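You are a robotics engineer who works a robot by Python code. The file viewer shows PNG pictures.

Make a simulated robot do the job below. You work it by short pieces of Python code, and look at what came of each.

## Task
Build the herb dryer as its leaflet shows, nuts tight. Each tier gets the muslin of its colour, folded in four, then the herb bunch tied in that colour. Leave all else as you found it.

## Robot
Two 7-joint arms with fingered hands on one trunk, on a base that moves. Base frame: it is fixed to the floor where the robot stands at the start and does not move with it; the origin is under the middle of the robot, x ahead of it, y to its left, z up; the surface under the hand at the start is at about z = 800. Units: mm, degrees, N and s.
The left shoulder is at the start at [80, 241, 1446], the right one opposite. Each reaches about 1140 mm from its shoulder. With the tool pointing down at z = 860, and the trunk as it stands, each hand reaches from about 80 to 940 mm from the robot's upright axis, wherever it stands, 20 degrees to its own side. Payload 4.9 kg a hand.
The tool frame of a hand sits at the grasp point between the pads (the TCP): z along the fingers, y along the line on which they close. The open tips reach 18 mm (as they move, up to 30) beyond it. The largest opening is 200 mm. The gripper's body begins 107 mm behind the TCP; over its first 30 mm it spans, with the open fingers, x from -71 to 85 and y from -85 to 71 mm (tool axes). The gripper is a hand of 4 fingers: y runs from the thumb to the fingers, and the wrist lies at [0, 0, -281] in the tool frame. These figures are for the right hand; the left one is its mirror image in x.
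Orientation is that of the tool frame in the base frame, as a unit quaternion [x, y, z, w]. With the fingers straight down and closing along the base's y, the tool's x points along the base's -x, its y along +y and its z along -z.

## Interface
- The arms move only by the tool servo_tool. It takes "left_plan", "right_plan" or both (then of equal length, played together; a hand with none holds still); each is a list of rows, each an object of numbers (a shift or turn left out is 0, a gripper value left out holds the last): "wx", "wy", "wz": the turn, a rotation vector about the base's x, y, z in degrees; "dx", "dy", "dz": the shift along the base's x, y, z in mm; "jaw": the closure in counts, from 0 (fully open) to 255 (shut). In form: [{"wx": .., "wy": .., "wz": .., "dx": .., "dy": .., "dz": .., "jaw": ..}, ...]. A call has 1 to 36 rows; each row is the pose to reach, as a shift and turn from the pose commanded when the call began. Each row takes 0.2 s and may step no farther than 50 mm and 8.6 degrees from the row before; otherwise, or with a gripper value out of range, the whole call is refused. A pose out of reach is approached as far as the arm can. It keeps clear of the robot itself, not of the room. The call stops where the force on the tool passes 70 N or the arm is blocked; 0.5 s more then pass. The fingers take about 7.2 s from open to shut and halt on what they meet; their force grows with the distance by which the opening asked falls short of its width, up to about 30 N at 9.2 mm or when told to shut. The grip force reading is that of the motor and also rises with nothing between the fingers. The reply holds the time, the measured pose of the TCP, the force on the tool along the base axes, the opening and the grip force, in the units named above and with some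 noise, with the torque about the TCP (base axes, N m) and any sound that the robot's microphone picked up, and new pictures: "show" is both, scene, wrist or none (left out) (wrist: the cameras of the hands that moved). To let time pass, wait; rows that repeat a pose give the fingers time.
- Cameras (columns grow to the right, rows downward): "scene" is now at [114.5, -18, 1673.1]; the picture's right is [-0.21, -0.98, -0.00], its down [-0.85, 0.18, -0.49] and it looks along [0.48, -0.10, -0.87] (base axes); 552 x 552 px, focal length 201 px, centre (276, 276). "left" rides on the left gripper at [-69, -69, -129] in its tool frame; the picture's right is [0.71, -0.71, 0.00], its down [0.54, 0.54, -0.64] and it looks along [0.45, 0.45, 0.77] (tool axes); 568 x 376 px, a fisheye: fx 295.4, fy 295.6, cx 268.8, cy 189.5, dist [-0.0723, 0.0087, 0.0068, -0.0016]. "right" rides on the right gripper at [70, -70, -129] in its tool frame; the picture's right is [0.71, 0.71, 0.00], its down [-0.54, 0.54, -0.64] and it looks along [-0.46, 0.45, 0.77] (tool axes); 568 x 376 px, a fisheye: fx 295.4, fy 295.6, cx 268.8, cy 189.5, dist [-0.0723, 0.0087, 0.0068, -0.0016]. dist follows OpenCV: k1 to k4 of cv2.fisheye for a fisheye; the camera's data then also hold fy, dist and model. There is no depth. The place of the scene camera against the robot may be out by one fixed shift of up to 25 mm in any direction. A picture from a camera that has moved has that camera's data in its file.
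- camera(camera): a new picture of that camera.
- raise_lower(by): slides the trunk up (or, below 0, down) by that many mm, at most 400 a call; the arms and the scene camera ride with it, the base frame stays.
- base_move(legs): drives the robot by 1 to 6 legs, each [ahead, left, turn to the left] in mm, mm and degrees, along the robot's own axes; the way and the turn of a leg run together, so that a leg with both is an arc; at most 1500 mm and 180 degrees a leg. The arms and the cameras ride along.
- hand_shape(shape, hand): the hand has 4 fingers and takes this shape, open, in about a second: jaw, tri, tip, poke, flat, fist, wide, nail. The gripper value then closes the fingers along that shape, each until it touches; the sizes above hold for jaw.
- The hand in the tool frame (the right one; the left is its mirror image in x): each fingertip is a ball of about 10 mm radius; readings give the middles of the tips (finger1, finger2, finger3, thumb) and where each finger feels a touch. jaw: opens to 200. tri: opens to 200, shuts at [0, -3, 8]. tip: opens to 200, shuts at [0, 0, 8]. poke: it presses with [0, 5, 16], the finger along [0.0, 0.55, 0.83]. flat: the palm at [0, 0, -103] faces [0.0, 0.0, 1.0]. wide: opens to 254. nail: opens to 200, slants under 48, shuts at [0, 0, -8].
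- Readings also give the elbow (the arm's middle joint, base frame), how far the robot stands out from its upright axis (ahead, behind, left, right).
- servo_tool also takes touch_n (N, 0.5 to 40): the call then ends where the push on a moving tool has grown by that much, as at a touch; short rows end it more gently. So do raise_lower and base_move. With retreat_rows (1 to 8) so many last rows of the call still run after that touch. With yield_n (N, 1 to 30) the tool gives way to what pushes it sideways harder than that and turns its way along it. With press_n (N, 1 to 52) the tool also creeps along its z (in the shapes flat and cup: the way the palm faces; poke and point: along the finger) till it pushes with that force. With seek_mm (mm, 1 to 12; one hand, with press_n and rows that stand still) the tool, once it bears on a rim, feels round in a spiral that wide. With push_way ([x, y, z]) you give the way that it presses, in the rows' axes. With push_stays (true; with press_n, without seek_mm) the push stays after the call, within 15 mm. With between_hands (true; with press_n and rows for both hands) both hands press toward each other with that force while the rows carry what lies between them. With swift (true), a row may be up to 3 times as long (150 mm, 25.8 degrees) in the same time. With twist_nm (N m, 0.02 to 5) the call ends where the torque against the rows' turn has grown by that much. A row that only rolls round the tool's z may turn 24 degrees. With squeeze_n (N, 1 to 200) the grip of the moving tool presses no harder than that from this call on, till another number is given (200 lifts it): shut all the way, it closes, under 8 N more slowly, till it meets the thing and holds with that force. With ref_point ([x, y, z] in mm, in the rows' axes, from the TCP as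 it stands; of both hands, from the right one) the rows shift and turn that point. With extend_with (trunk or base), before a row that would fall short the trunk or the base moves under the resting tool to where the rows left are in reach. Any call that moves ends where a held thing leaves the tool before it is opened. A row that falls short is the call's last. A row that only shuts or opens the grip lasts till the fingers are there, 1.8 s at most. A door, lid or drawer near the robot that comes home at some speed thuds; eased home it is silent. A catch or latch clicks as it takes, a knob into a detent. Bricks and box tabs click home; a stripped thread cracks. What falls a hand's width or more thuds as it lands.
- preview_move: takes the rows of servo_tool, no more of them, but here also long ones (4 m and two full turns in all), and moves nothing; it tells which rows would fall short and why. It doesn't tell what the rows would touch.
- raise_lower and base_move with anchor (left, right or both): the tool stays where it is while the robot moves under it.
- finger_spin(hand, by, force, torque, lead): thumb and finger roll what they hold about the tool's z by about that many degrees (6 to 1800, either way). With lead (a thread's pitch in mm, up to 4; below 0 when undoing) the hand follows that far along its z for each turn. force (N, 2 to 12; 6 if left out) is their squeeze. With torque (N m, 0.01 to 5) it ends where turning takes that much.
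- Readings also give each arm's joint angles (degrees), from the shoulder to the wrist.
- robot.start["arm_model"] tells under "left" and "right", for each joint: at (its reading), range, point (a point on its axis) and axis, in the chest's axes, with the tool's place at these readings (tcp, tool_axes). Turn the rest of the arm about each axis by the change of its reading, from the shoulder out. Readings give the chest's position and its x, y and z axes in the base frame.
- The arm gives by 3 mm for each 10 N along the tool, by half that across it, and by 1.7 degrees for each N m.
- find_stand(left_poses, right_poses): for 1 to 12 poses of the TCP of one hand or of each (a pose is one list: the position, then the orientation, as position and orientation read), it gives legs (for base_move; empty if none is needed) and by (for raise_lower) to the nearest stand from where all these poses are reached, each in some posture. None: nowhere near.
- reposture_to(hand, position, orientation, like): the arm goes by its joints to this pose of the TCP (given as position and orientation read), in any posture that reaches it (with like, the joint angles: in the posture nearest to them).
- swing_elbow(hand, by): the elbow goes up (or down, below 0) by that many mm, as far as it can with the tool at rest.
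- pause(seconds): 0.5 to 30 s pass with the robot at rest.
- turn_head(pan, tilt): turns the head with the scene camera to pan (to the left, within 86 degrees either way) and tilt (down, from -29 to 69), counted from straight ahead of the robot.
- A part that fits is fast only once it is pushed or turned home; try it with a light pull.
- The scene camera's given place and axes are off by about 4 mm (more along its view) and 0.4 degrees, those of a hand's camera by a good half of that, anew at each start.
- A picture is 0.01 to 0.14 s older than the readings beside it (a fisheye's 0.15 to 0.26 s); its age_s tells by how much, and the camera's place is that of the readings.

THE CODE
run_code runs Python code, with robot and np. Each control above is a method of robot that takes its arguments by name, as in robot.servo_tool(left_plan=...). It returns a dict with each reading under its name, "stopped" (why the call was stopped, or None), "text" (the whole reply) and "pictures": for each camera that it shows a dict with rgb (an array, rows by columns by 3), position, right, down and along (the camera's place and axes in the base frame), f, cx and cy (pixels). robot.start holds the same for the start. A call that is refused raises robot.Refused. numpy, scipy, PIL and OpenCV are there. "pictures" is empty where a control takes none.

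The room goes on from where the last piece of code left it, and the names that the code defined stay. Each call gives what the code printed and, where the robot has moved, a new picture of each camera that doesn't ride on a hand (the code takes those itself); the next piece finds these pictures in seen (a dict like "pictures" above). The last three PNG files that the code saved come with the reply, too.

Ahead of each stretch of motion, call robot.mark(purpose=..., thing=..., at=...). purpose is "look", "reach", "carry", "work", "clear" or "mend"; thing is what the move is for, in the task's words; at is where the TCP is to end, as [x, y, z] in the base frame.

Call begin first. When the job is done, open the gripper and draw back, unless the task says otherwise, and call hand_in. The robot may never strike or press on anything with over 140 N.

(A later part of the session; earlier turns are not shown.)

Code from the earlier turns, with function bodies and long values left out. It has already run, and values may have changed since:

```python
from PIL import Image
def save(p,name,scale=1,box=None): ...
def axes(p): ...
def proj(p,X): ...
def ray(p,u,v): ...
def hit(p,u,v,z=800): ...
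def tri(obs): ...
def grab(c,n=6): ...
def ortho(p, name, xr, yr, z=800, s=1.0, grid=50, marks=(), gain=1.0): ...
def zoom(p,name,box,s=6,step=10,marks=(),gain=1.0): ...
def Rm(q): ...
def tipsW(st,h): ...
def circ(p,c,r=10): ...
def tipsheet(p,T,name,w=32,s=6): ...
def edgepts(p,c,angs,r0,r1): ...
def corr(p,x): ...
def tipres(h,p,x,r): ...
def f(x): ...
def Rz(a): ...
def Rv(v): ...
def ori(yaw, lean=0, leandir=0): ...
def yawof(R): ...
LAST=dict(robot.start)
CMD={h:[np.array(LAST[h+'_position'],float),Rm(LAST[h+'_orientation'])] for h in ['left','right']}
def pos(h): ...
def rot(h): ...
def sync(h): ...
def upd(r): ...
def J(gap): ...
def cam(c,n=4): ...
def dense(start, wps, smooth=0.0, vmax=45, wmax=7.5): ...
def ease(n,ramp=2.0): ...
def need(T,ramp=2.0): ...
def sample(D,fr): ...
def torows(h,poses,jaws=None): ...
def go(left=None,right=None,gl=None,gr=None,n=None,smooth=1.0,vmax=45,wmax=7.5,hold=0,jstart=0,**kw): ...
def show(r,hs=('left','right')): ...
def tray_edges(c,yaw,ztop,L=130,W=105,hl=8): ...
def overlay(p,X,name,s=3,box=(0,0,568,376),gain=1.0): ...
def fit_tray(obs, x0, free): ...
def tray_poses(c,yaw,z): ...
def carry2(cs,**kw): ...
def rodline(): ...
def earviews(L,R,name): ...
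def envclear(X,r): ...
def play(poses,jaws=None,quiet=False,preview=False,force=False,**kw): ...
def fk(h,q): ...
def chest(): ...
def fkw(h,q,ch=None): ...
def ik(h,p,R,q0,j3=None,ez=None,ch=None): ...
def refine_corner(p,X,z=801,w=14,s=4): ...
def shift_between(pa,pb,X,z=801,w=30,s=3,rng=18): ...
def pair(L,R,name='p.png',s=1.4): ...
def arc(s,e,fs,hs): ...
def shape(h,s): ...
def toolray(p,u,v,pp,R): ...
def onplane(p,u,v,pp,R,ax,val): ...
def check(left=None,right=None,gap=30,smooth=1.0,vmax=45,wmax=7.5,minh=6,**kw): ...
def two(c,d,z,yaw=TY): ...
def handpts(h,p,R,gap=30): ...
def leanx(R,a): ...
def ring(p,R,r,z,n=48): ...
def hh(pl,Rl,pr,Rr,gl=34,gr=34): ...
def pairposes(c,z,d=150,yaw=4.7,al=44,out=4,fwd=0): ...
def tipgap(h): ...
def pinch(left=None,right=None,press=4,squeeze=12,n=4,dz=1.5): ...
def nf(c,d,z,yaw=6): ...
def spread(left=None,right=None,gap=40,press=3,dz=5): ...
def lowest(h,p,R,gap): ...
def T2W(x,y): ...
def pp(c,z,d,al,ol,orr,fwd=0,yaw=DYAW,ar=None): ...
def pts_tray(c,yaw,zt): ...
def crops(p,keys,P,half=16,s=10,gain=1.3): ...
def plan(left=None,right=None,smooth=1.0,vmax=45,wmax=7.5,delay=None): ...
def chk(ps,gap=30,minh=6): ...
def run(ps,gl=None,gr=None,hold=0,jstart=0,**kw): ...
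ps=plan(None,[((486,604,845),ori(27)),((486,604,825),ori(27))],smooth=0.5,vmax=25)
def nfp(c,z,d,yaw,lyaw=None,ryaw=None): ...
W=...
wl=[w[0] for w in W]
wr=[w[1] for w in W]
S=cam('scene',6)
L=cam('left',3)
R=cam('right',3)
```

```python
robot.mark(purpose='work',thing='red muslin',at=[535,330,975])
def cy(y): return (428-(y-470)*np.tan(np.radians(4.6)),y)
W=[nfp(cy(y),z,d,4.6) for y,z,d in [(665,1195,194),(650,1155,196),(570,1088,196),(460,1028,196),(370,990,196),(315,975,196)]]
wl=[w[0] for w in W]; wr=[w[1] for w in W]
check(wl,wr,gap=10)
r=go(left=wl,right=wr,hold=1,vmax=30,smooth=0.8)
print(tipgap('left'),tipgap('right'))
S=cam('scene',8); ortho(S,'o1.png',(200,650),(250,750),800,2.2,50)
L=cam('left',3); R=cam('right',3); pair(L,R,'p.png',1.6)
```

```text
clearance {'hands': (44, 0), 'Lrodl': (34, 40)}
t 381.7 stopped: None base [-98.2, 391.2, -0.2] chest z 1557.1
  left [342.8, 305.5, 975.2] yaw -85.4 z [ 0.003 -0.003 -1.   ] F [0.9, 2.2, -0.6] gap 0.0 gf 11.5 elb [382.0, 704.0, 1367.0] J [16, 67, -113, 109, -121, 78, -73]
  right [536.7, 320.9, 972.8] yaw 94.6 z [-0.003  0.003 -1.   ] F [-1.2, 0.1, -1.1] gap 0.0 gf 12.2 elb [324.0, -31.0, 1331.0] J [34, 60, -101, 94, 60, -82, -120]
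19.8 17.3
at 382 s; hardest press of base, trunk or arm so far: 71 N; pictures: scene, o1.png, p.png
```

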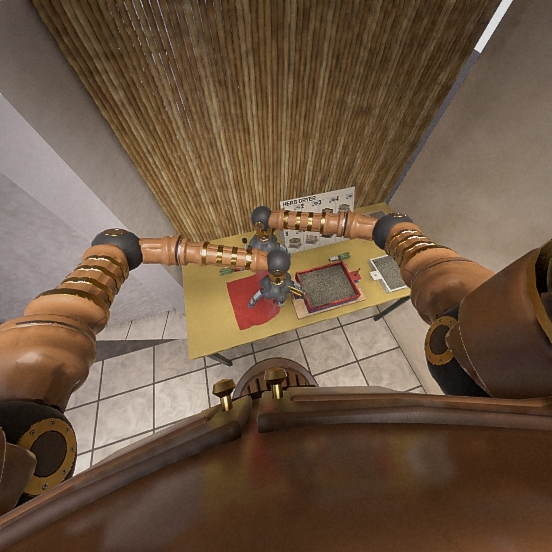

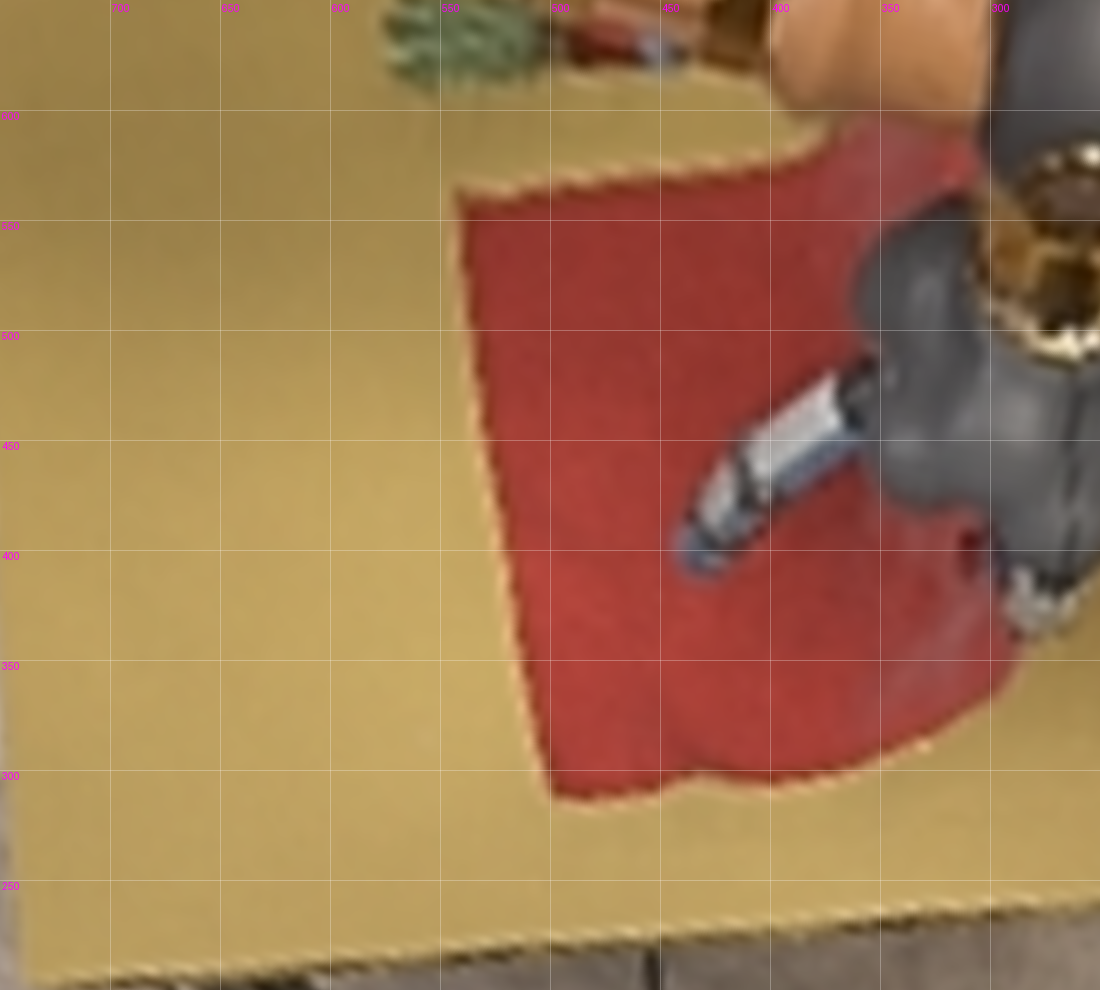

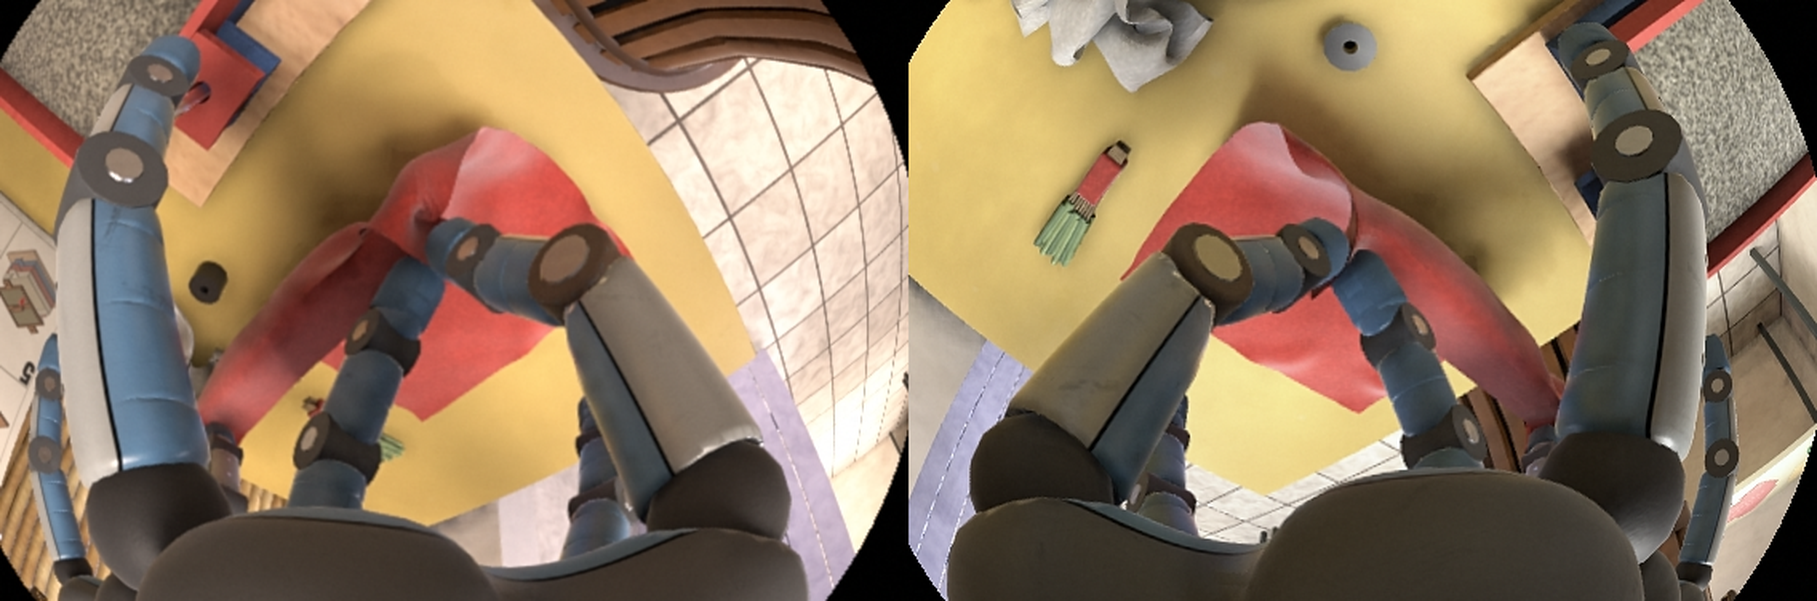

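```python
robot.mark(purpose='work',thing='red muslin',at=[523,521,836])
def cy2(y): return (424.5-(y-520.5)*np.tan(np.radians(8.9)),y)
W=[nfp((444,345),960,196,7),nfp(cy2(410),922,196,8.5),nfp(cy2(468),878,196,8.9),nfp(cy2(503),838,196,8.9)]
wl=[w[0] for w in W]; wr=[w[1] for w in W]
check(wl,wr,gap=10)
r=go(left=wl,right=wr,hold=1,vmax=25,smooth=0.8)
print(tipgap('left'),tipgap('right'))
S=cam('scene',8); ortho(S,'o1.png',(200,650),(250,750),800,2.2,50)
L=cam('left',5); R=cam('right',5); pair(L,R,'p.png',1.6)
A=ortho(L,'oa.png',(250,450),(310,560),801,3.5,20); B=ortho(R,'ob.png',(420,620),(330,580),801,3.5,20)
Image.fromarray(np.hstack([np.array(Image.open('oa.png')),np.array(Image.open('ob.png'))])).save('o2.png')
S=cam('scene',8); ortho(S,'o1.png',(200,650),(250,750),800,2.2,50); pair(L,R,'p.png',1.6)
```

```text
clearance {'hands': (50, 20), 'Lrodl': (33, 3)}
t 384.8 stopped: None base [-98.2, 391.1, -0.2] chest z 1556.4
  left [330.5, 486.8, 838.1] yaw -80.9 z [ 0.    -0.003 -1.   ] F [1.6, 2.0, -1.2] gap 0.0 gf 12.0 elb [311.0, 842.0, 1334.0] J [37, 64, -134, 108, -134, 63, -78]
  right [522.8, 516.7, 835.6] yaw 98.9 z [-0.001 -0.004 -1.   ] F [-0.3, 0.1, -1.0] gap 0.0 gf 12.6 elb [337.0, 182.0, 1283.0] J [2, 53, -94, 61, 58, -70, -122]
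19.8 17.3
at 385 s; hardest press of base, trunk or arm so far: 71 N; pictures: scene, o2.png, o1.png, p.png
```

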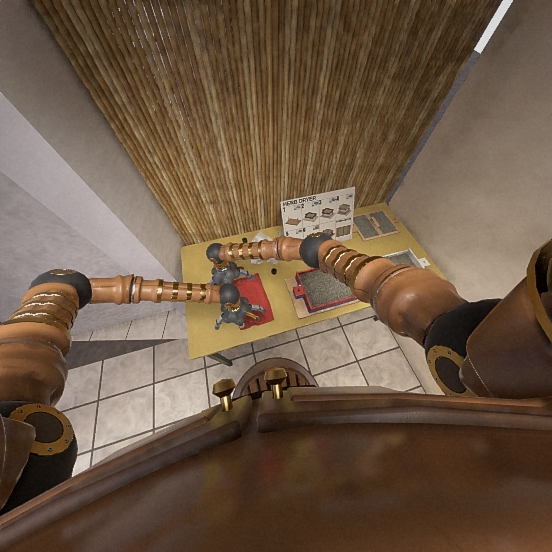

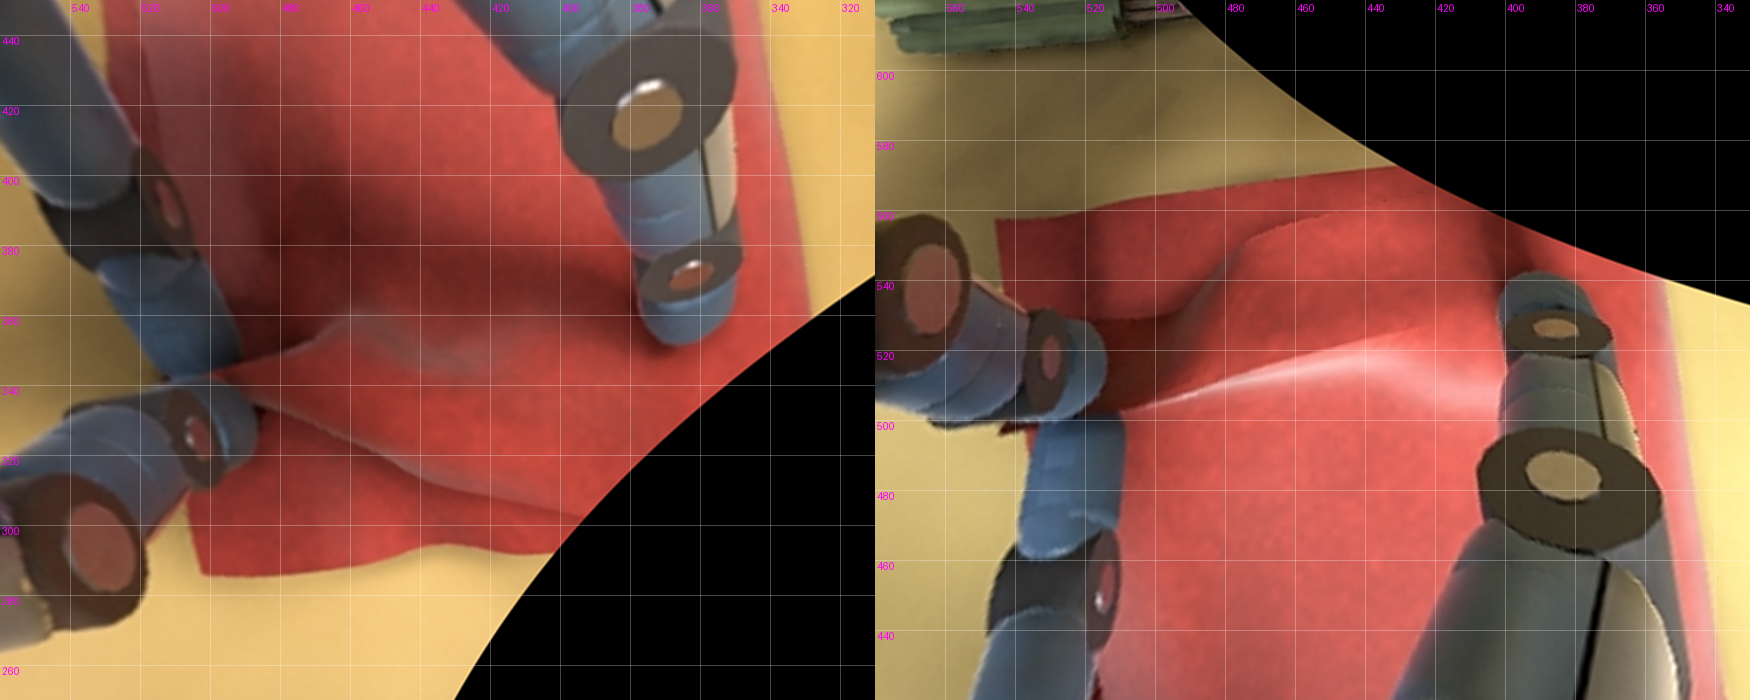

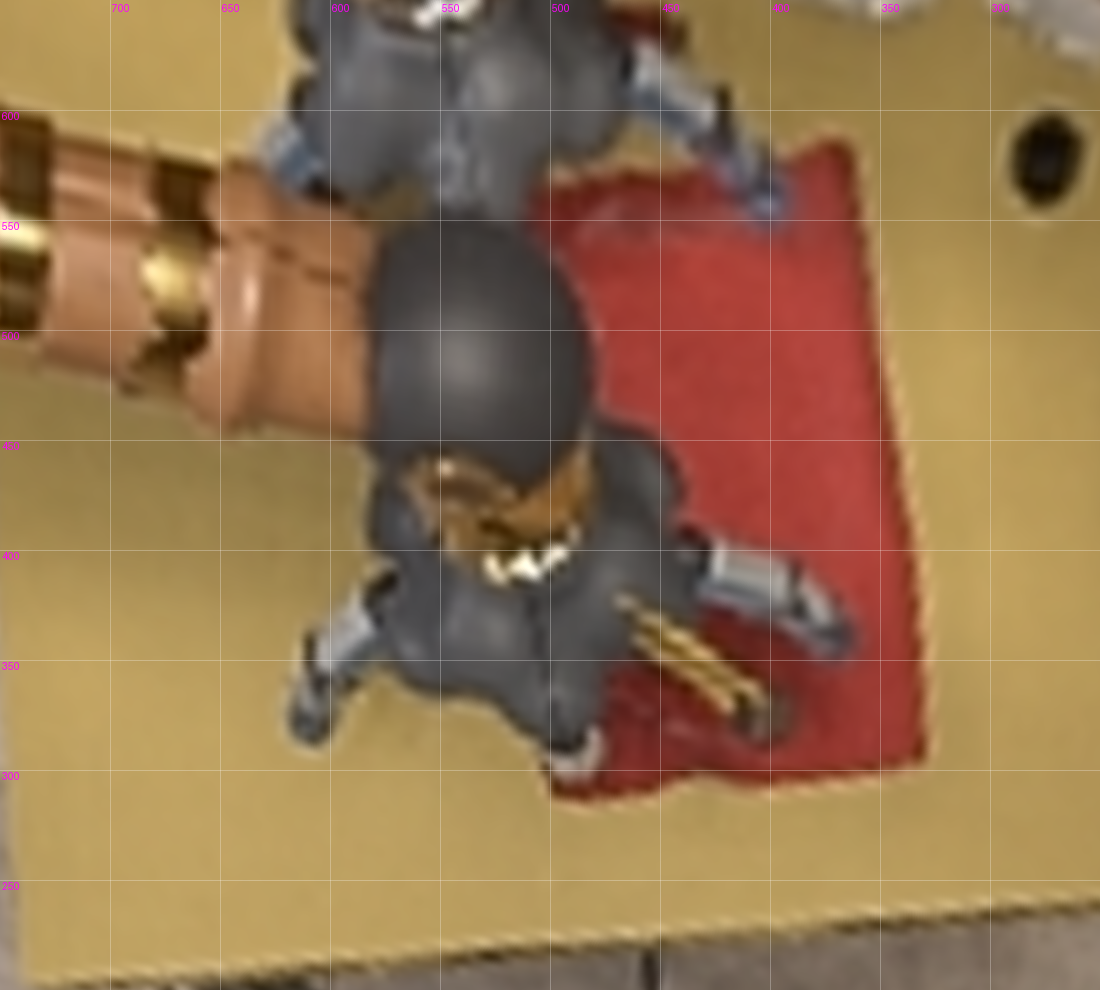

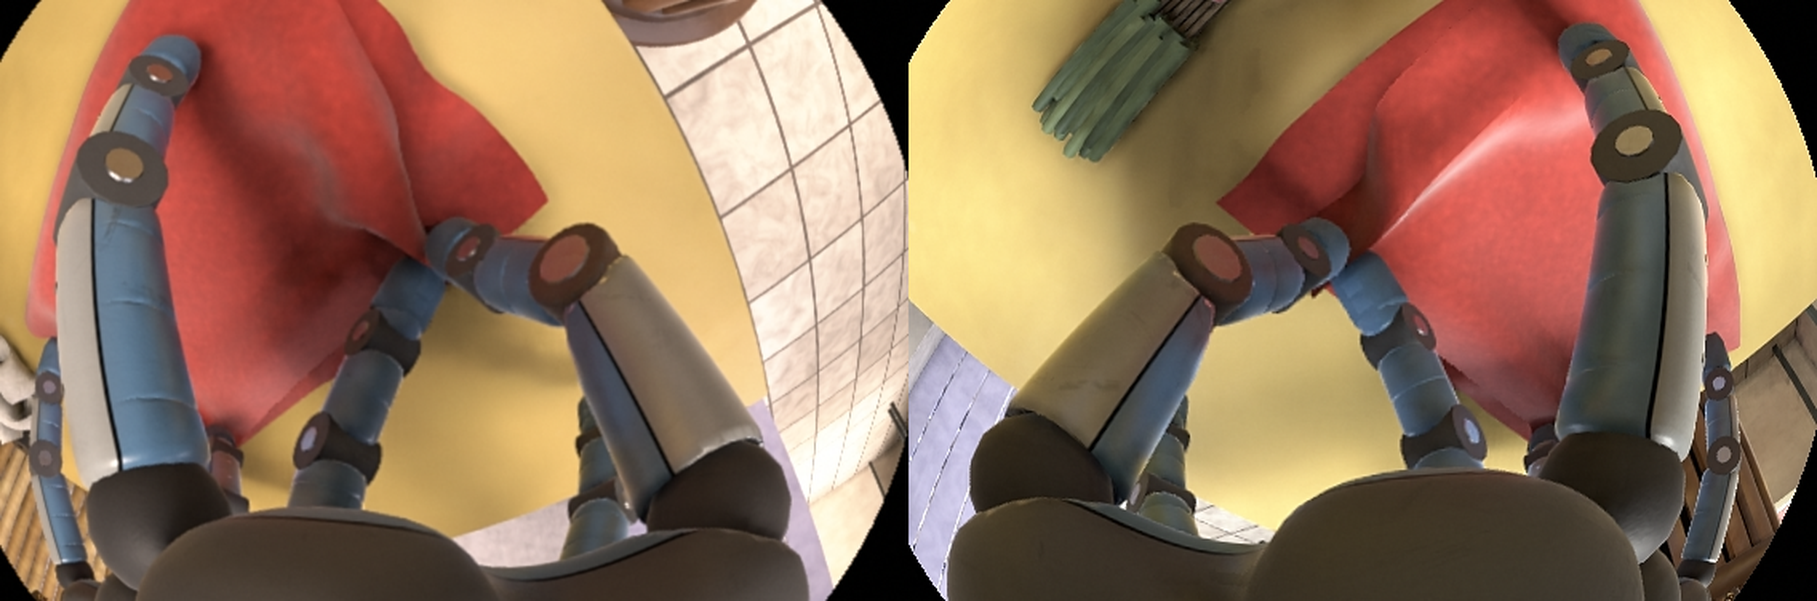

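```python
e=Rz(8.9)[:,1]; f=Rz(8.9)[:,0]
r=go(left=[(CMD['left'][0]+11*e-4*f-[0,0,12],None)],right=[(CMD['right'][0]+11*e-4*f-[0,0,10],None)],n=3,quiet=True)
robot.mark(purpose='clear',thing='red muslin',at=[523,528,822])
r=spread(left=-5*f,right=5*f,gap=36,press=3,dz=3)
print(tipsW(LAST,'left').round(1),tipsW(LAST,'right').round(1))
L=cam('left',5); R=cam('right',5); pair(L,R,'p.png',1.6)
```

```text
pressed [(823.1, 1.1), (820.3, 1.8)]
t 389.0 stopped: None base [-98.2, 391.1, -0.2] chest z 1556.5
  left [319.7, 496.3, 820.7] yaw -80.9 z [ 0.003 -0.003 -1.   ] F [0.2, 1.8, 3.0] gap 35.0 gf 0.1 elb [304.0, 845.0, 1327.0] J [38, 63, -136, 107, -136, 61, -78]
  right [523.1, 528.6, 818.2] yaw 98.9 z [ 0.    -0.003 -1.   ] F [1.1, 0.0, 5.9] gap 35.8 gf 0.1 elb [331.0, 204.0, 1279.0] J [-2, 52, -93, 56, 58, -68, -123]
   > right_touch: [-, -, -, [-2.4, -27.0, 17.2]]
[[343.1 353.4 833.4]
 [347.5 500.2 812.2]
 [296.5 641.  833.2]
 [291.7 491.8 812.5]] [[544.6 389.6 827.2]
 [499.5 524.6 812.8]
 [501.3 671.5 830.8]
 [549.  533.1 811.8]]
at 389 s; hardest press of base, trunk or arm so far: 71 N; pictures: scene, p.png
```

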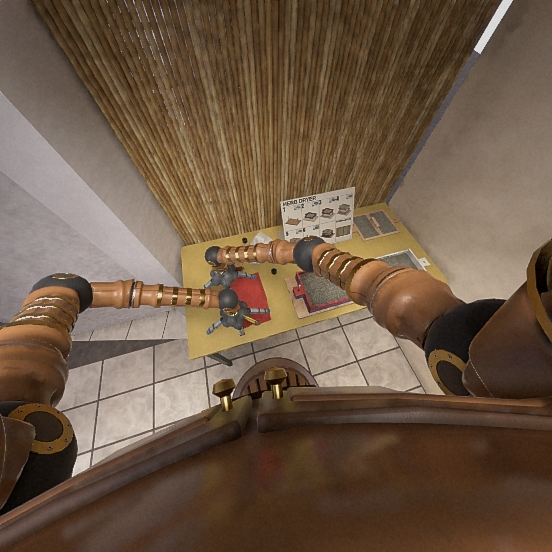

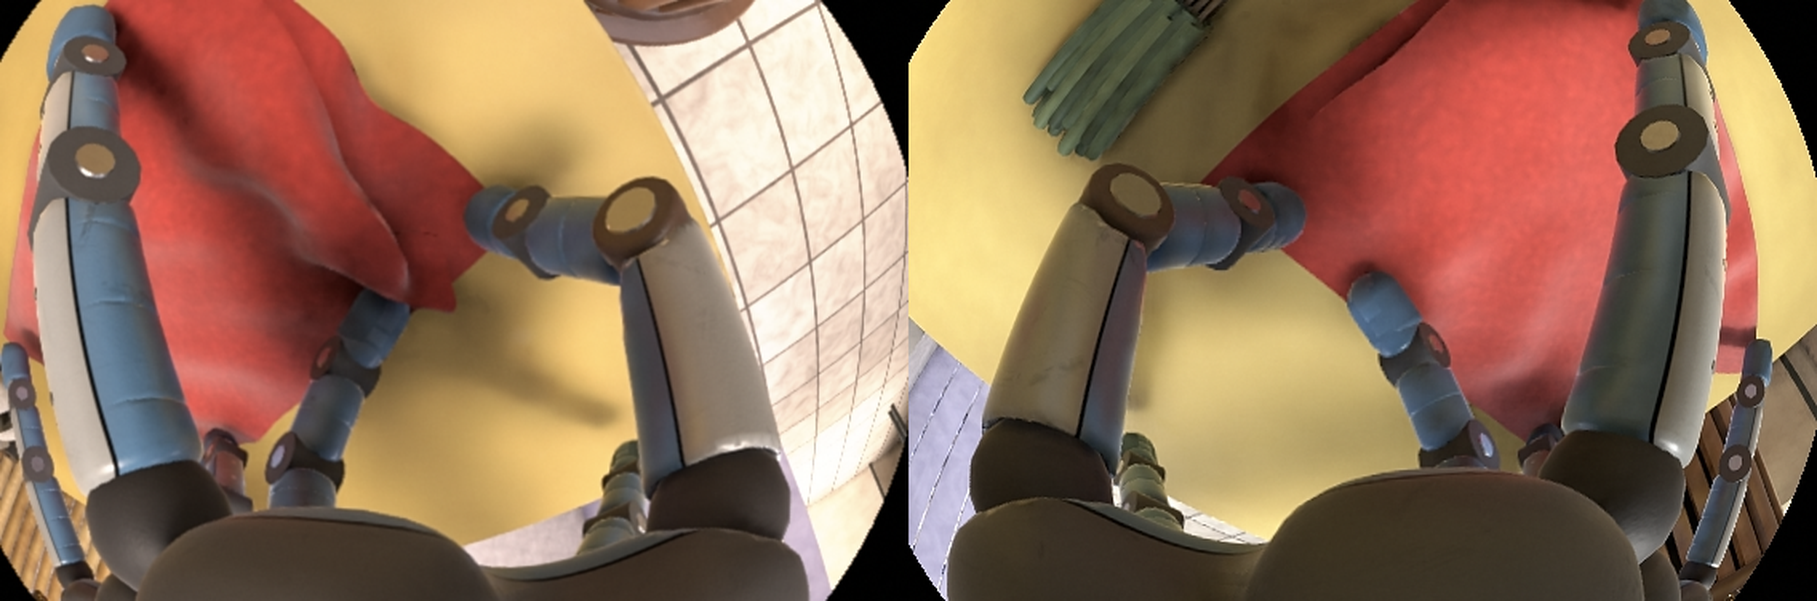

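```python
L=cam('left',8)
ortho(L,'o1.png',(270,420),(400,540),803,6,10,gain=1.5,marks=[tuple(t) for t in tipsW(LAST,'left')[[1,3]]])
zoom(L,'z1.png',(160,90,330,230),7,10,gain=1.6)
```

```text
at 389 s; hardest press of base, trunk or arm so far: 71 N; pictures: o1.png, z1.png
```

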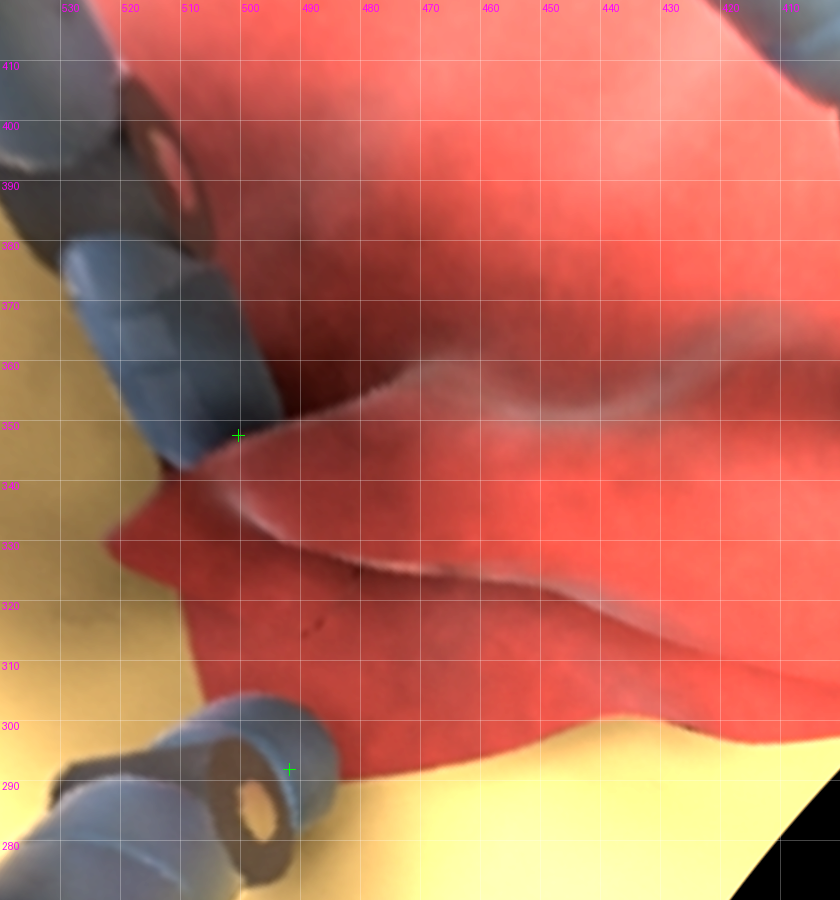

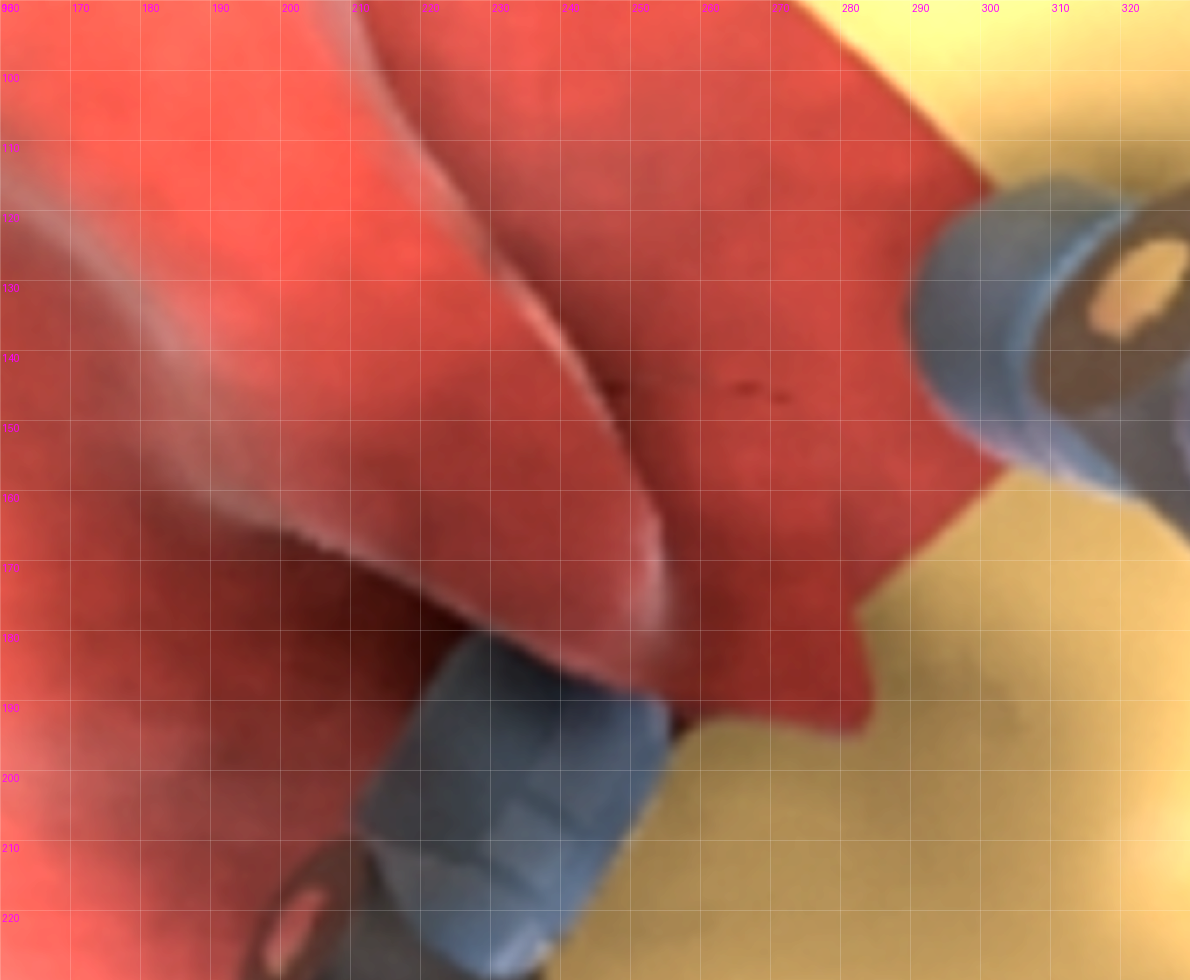

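```python
robot.mark(purpose='mend',thing='red muslin',at=[264,504,821])
sync('left'); p0=CMD['left'][0].copy()
r=go(left=[(p0+[0,3,14],None),((312,522,842),None),((302,510.5,836),None),((302,510,824),None)],smooth=0.3,vmax=14,quiet=True)
r=go(left=[(CMD['left'][0]-[0,0,2],None)],n=3,press_n=4,quiet=True); print(pos('left'),LAST['left_ft_force'],tipsW(LAST,'left')[1].round(1))
r=go(left=[(CMD['left'][0]+[-39,-7,0],None)],n=6,hold=1,press_n=4)
L=cam('left',6)
ortho(L,'o1.png',(250,420),(400,560),803,5,10,gain=1.5,marks=[tuple(t) for t in tipsW(LAST,'left')[[1,3]]])
```

```text
[301.4 510.2 819.5] [-1.2, 1.4, 7.0] [327.9 514.2 811.4]
t 393.9 stopped: None base [-98.3, 391.1, -0.2] chest z 1556.3
  left [262.2, 503.1, 820.4] yaw -81.0 z [-0.001 -0.004 -1.   ] F [-1.2, 1.0, 0.4] gap 35.0 gf 0.0 elb [288.0, 857.0, 1316.0] J [40, 62, -141, 112, -142, 63, -72]
at 394 s; hardest press of base, trunk or arm so far: 71 N; pictures: scene, o1.png
```

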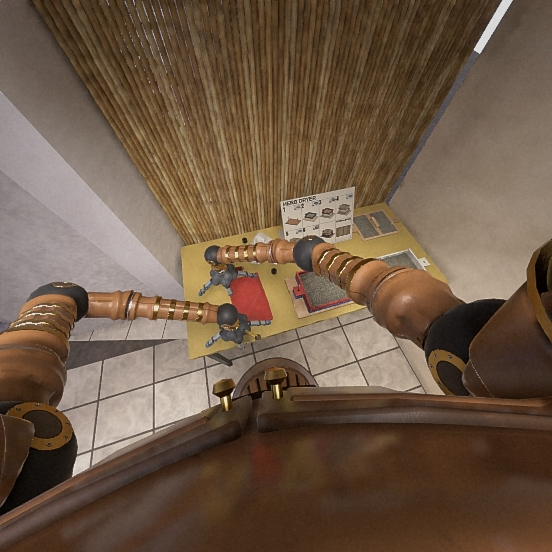

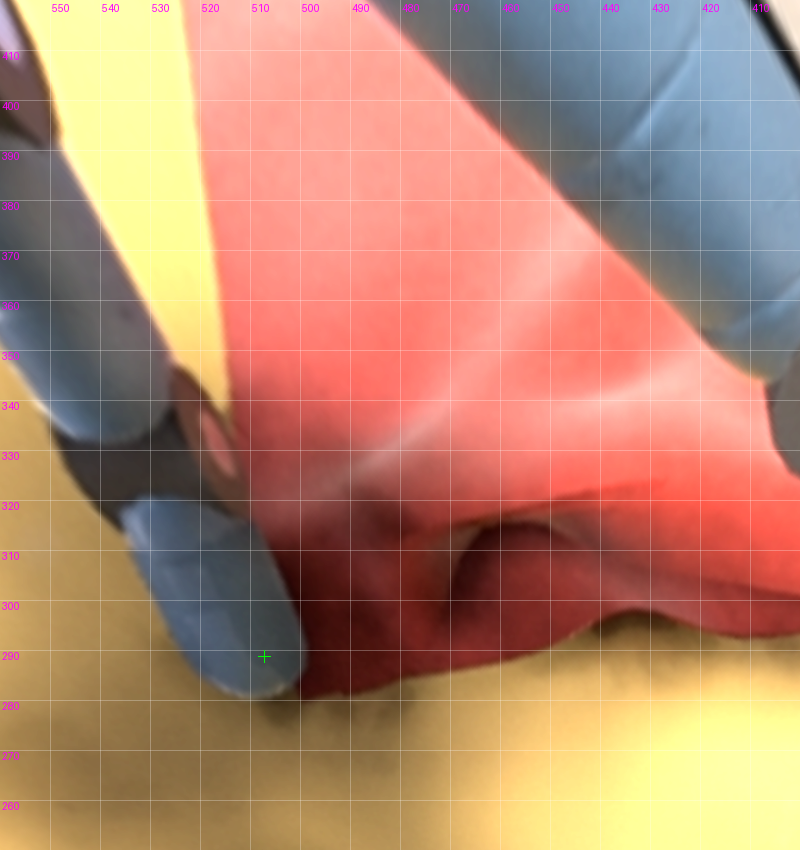

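```python
robot.mark(purpose='reach',thing='red muslin',at=[425,505,900])
sync('left'); sync('right')
wl=[(CMD['left'][0]+[0,0,40],None),((300,540,900),ori(-70)),((370,600,930),ori(10)),((415,590,930),ori(80))]
wr=[(CMD['right'][0]+[0,0,40],None),((530,450,930),ori(95)),((490,290,1000),ori(62))]
ps=plan(wl,wr,smooth=0.8); chk(ps,gap=40)
r=run(ps,gl=44,gr=44,jstart=2,hold=1)
S=cam('scene',8); ortho(S,'o1.png',(250,620),(290,600),802,3,20)
L=cam('left',5); R=cam('right',5)
ortho(L,'oa.png',(250,620),(290,600),802,2.6,20,gain=1.1); ortho(R,'ob.png',(250,620),(290,600),802,2.6,20)
Image.fromarray(np.hstack([np.array(Image.open('oa.png')),np.array(Image.open('ob.png'))])).save('o2.png')
ortho(S,'o1.png',(250,620),(290,600),802,3,20); pair(L,R,'p.png',1.6)
```

```text
24 rows, clearance {'hands': (62, 5.7), 'Ltable': (2, 0.0), 'Rtable': (2, 0.0)}
t 399.7 stopped: None base [-98.2, 391.1, -0.2] chest z 1556.8
  left [415.9, 589.4, 929.2] yaw 79.8 z [-0.003 -0.005 -1.   ] F [-1.0, 1.9, 0.7] gap 43.3 gf 0.0 elb [119.0, 885.0, 1211.0] J [69, 41, -109, 112, -141, 94, 38]
  right [490.6, 289.0, 995.3] yaw 61.8 z [ 0.01   0.003 -1.   ] F [0.7, -0.5, -1.3] gap 43.9 gf 0.1 elb [271.0, -69.0, 1293.0] J [44, 55, -99, 105, 53, -91, -88]
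at 400 s; hardest press of base, trunk or arm so far: 71 N; pictures: scene, o2.png, o1.png, p.png
```

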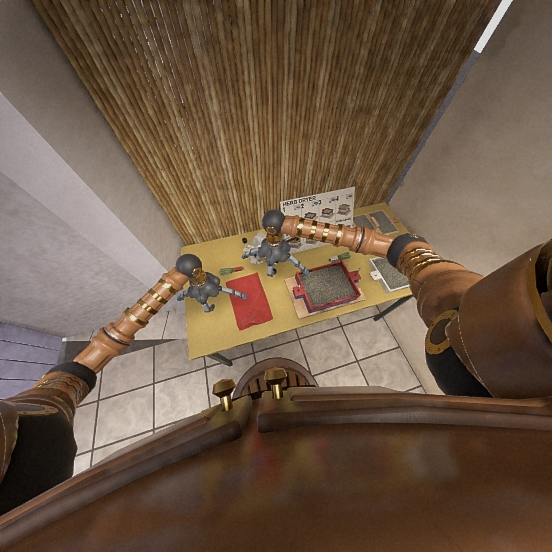

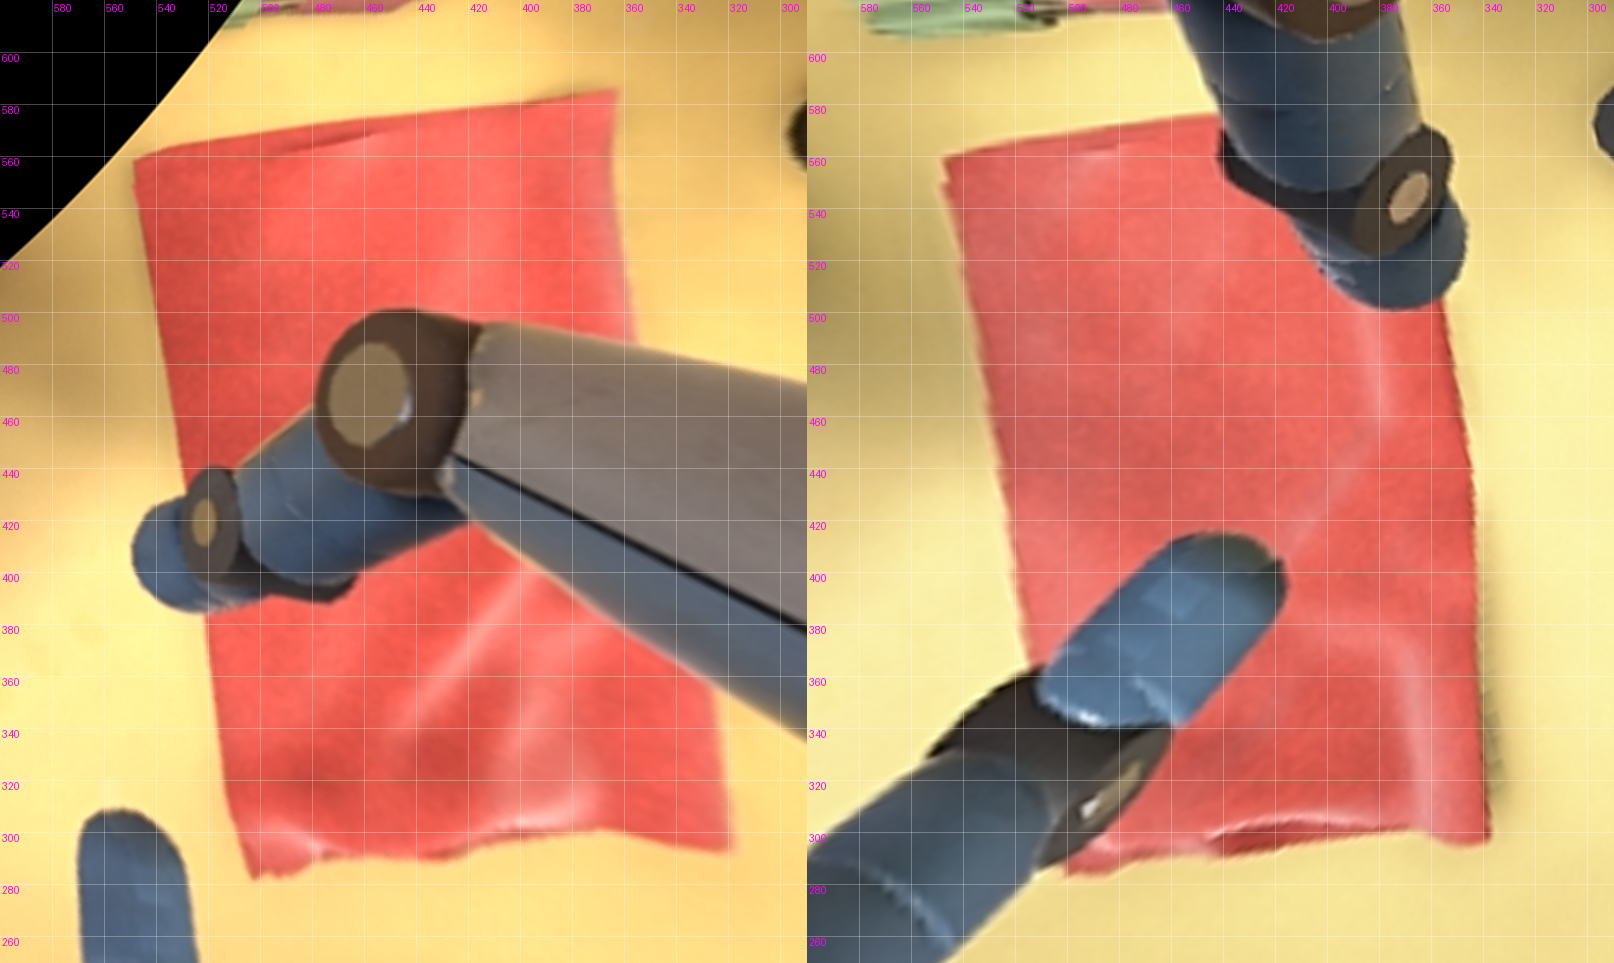

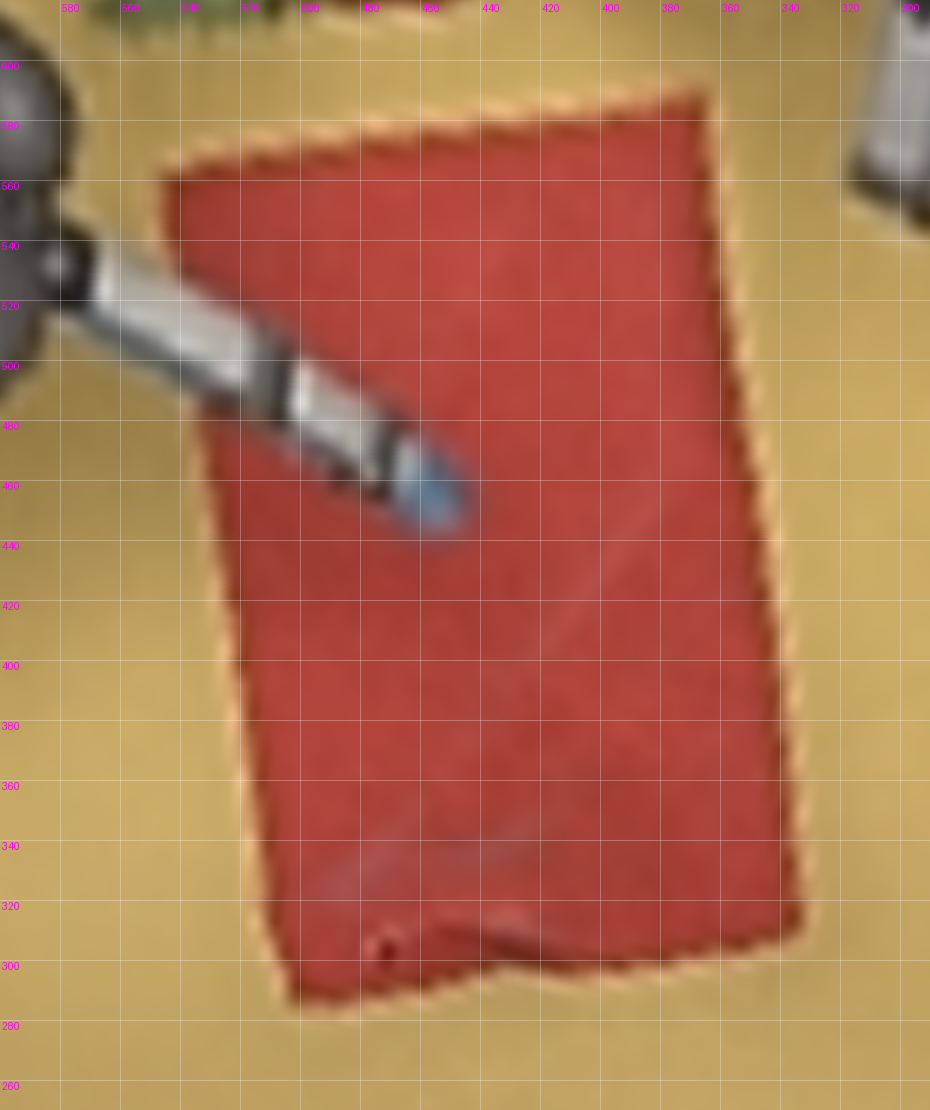

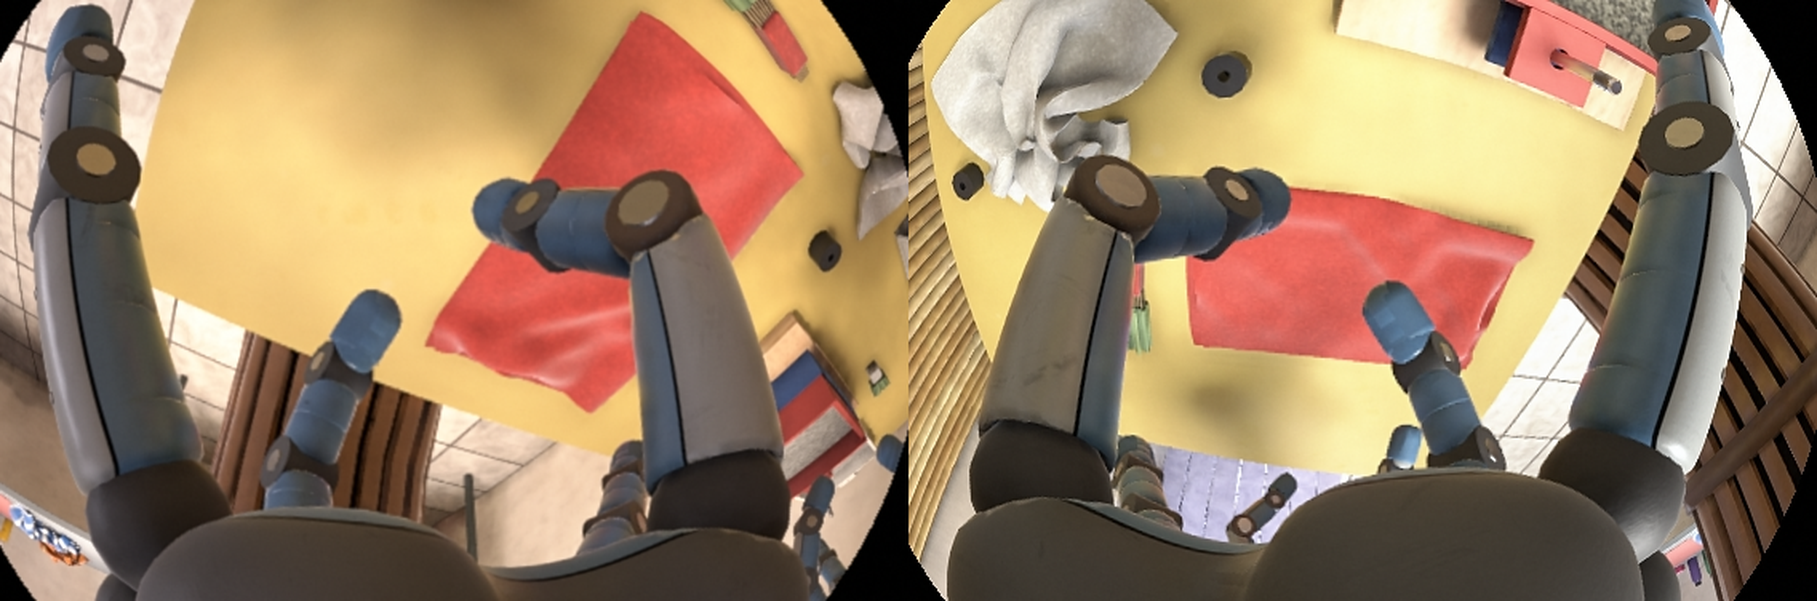

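```python
robot.mark(purpose='work',thing='red muslin',at=[422.7,505.5,821])
ps=plan([((421,520,870),ori(85)),((422.7,505.5,845),ori(86)),((422.7,505.5,826),ori(86))],smooth=0.6,vmax=35); chk(ps,gap=44)
r=run(ps,quiet=True); print(pos('left'))
d=np.array([422.7,505.5])-pos('left')[:2]
r=go(left=[(CMD['left'][0]+[d[0],d[1],-2],None)],n=4,press_n=5,quiet=True)
print(pos('left'),LAST['left_ft_force'])
r=go(left=[(CMD['left'][0],None)],gl=0,n=4,hold=3,press_n=5,squeeze_n=12)
print(tipgap('left'),tipsW(LAST,'left').round(1))
L=cam('left',3); R=cam('right',3); pair(L,R,'p.png',1.6)
```

```text
6 rows, clearance {'hands': (88, 4.3), 'Ltable': (8, 6.0)}
[423.8 506.  825.5]
[422.2 505.2 819.7] [-1.9, 1.5, 5.0]
t 406.5 stopped: None base [-98.2, 391.1, -0.2] chest z 1556.4
  left [423.4, 505.0, 820.6] yaw 85.9 z [-0.001 -0.001 -1.   ] F [-0.8, 1.1, 5.6] gap 0.0 gf 12.4 elb [138.0, 803.0, 1171.0] J [57, 32, -107, 95, -149, 85, 45]
19.4 [[431.9 620.  815.2]
 [412.3 506.2 812. ]
 [414.4 389.2 813.9]
 [431.6 504.1 811.9]]
at 407 s; hardest press of base, trunk or arm so far: 71 N; pictures: scene, p.png
```

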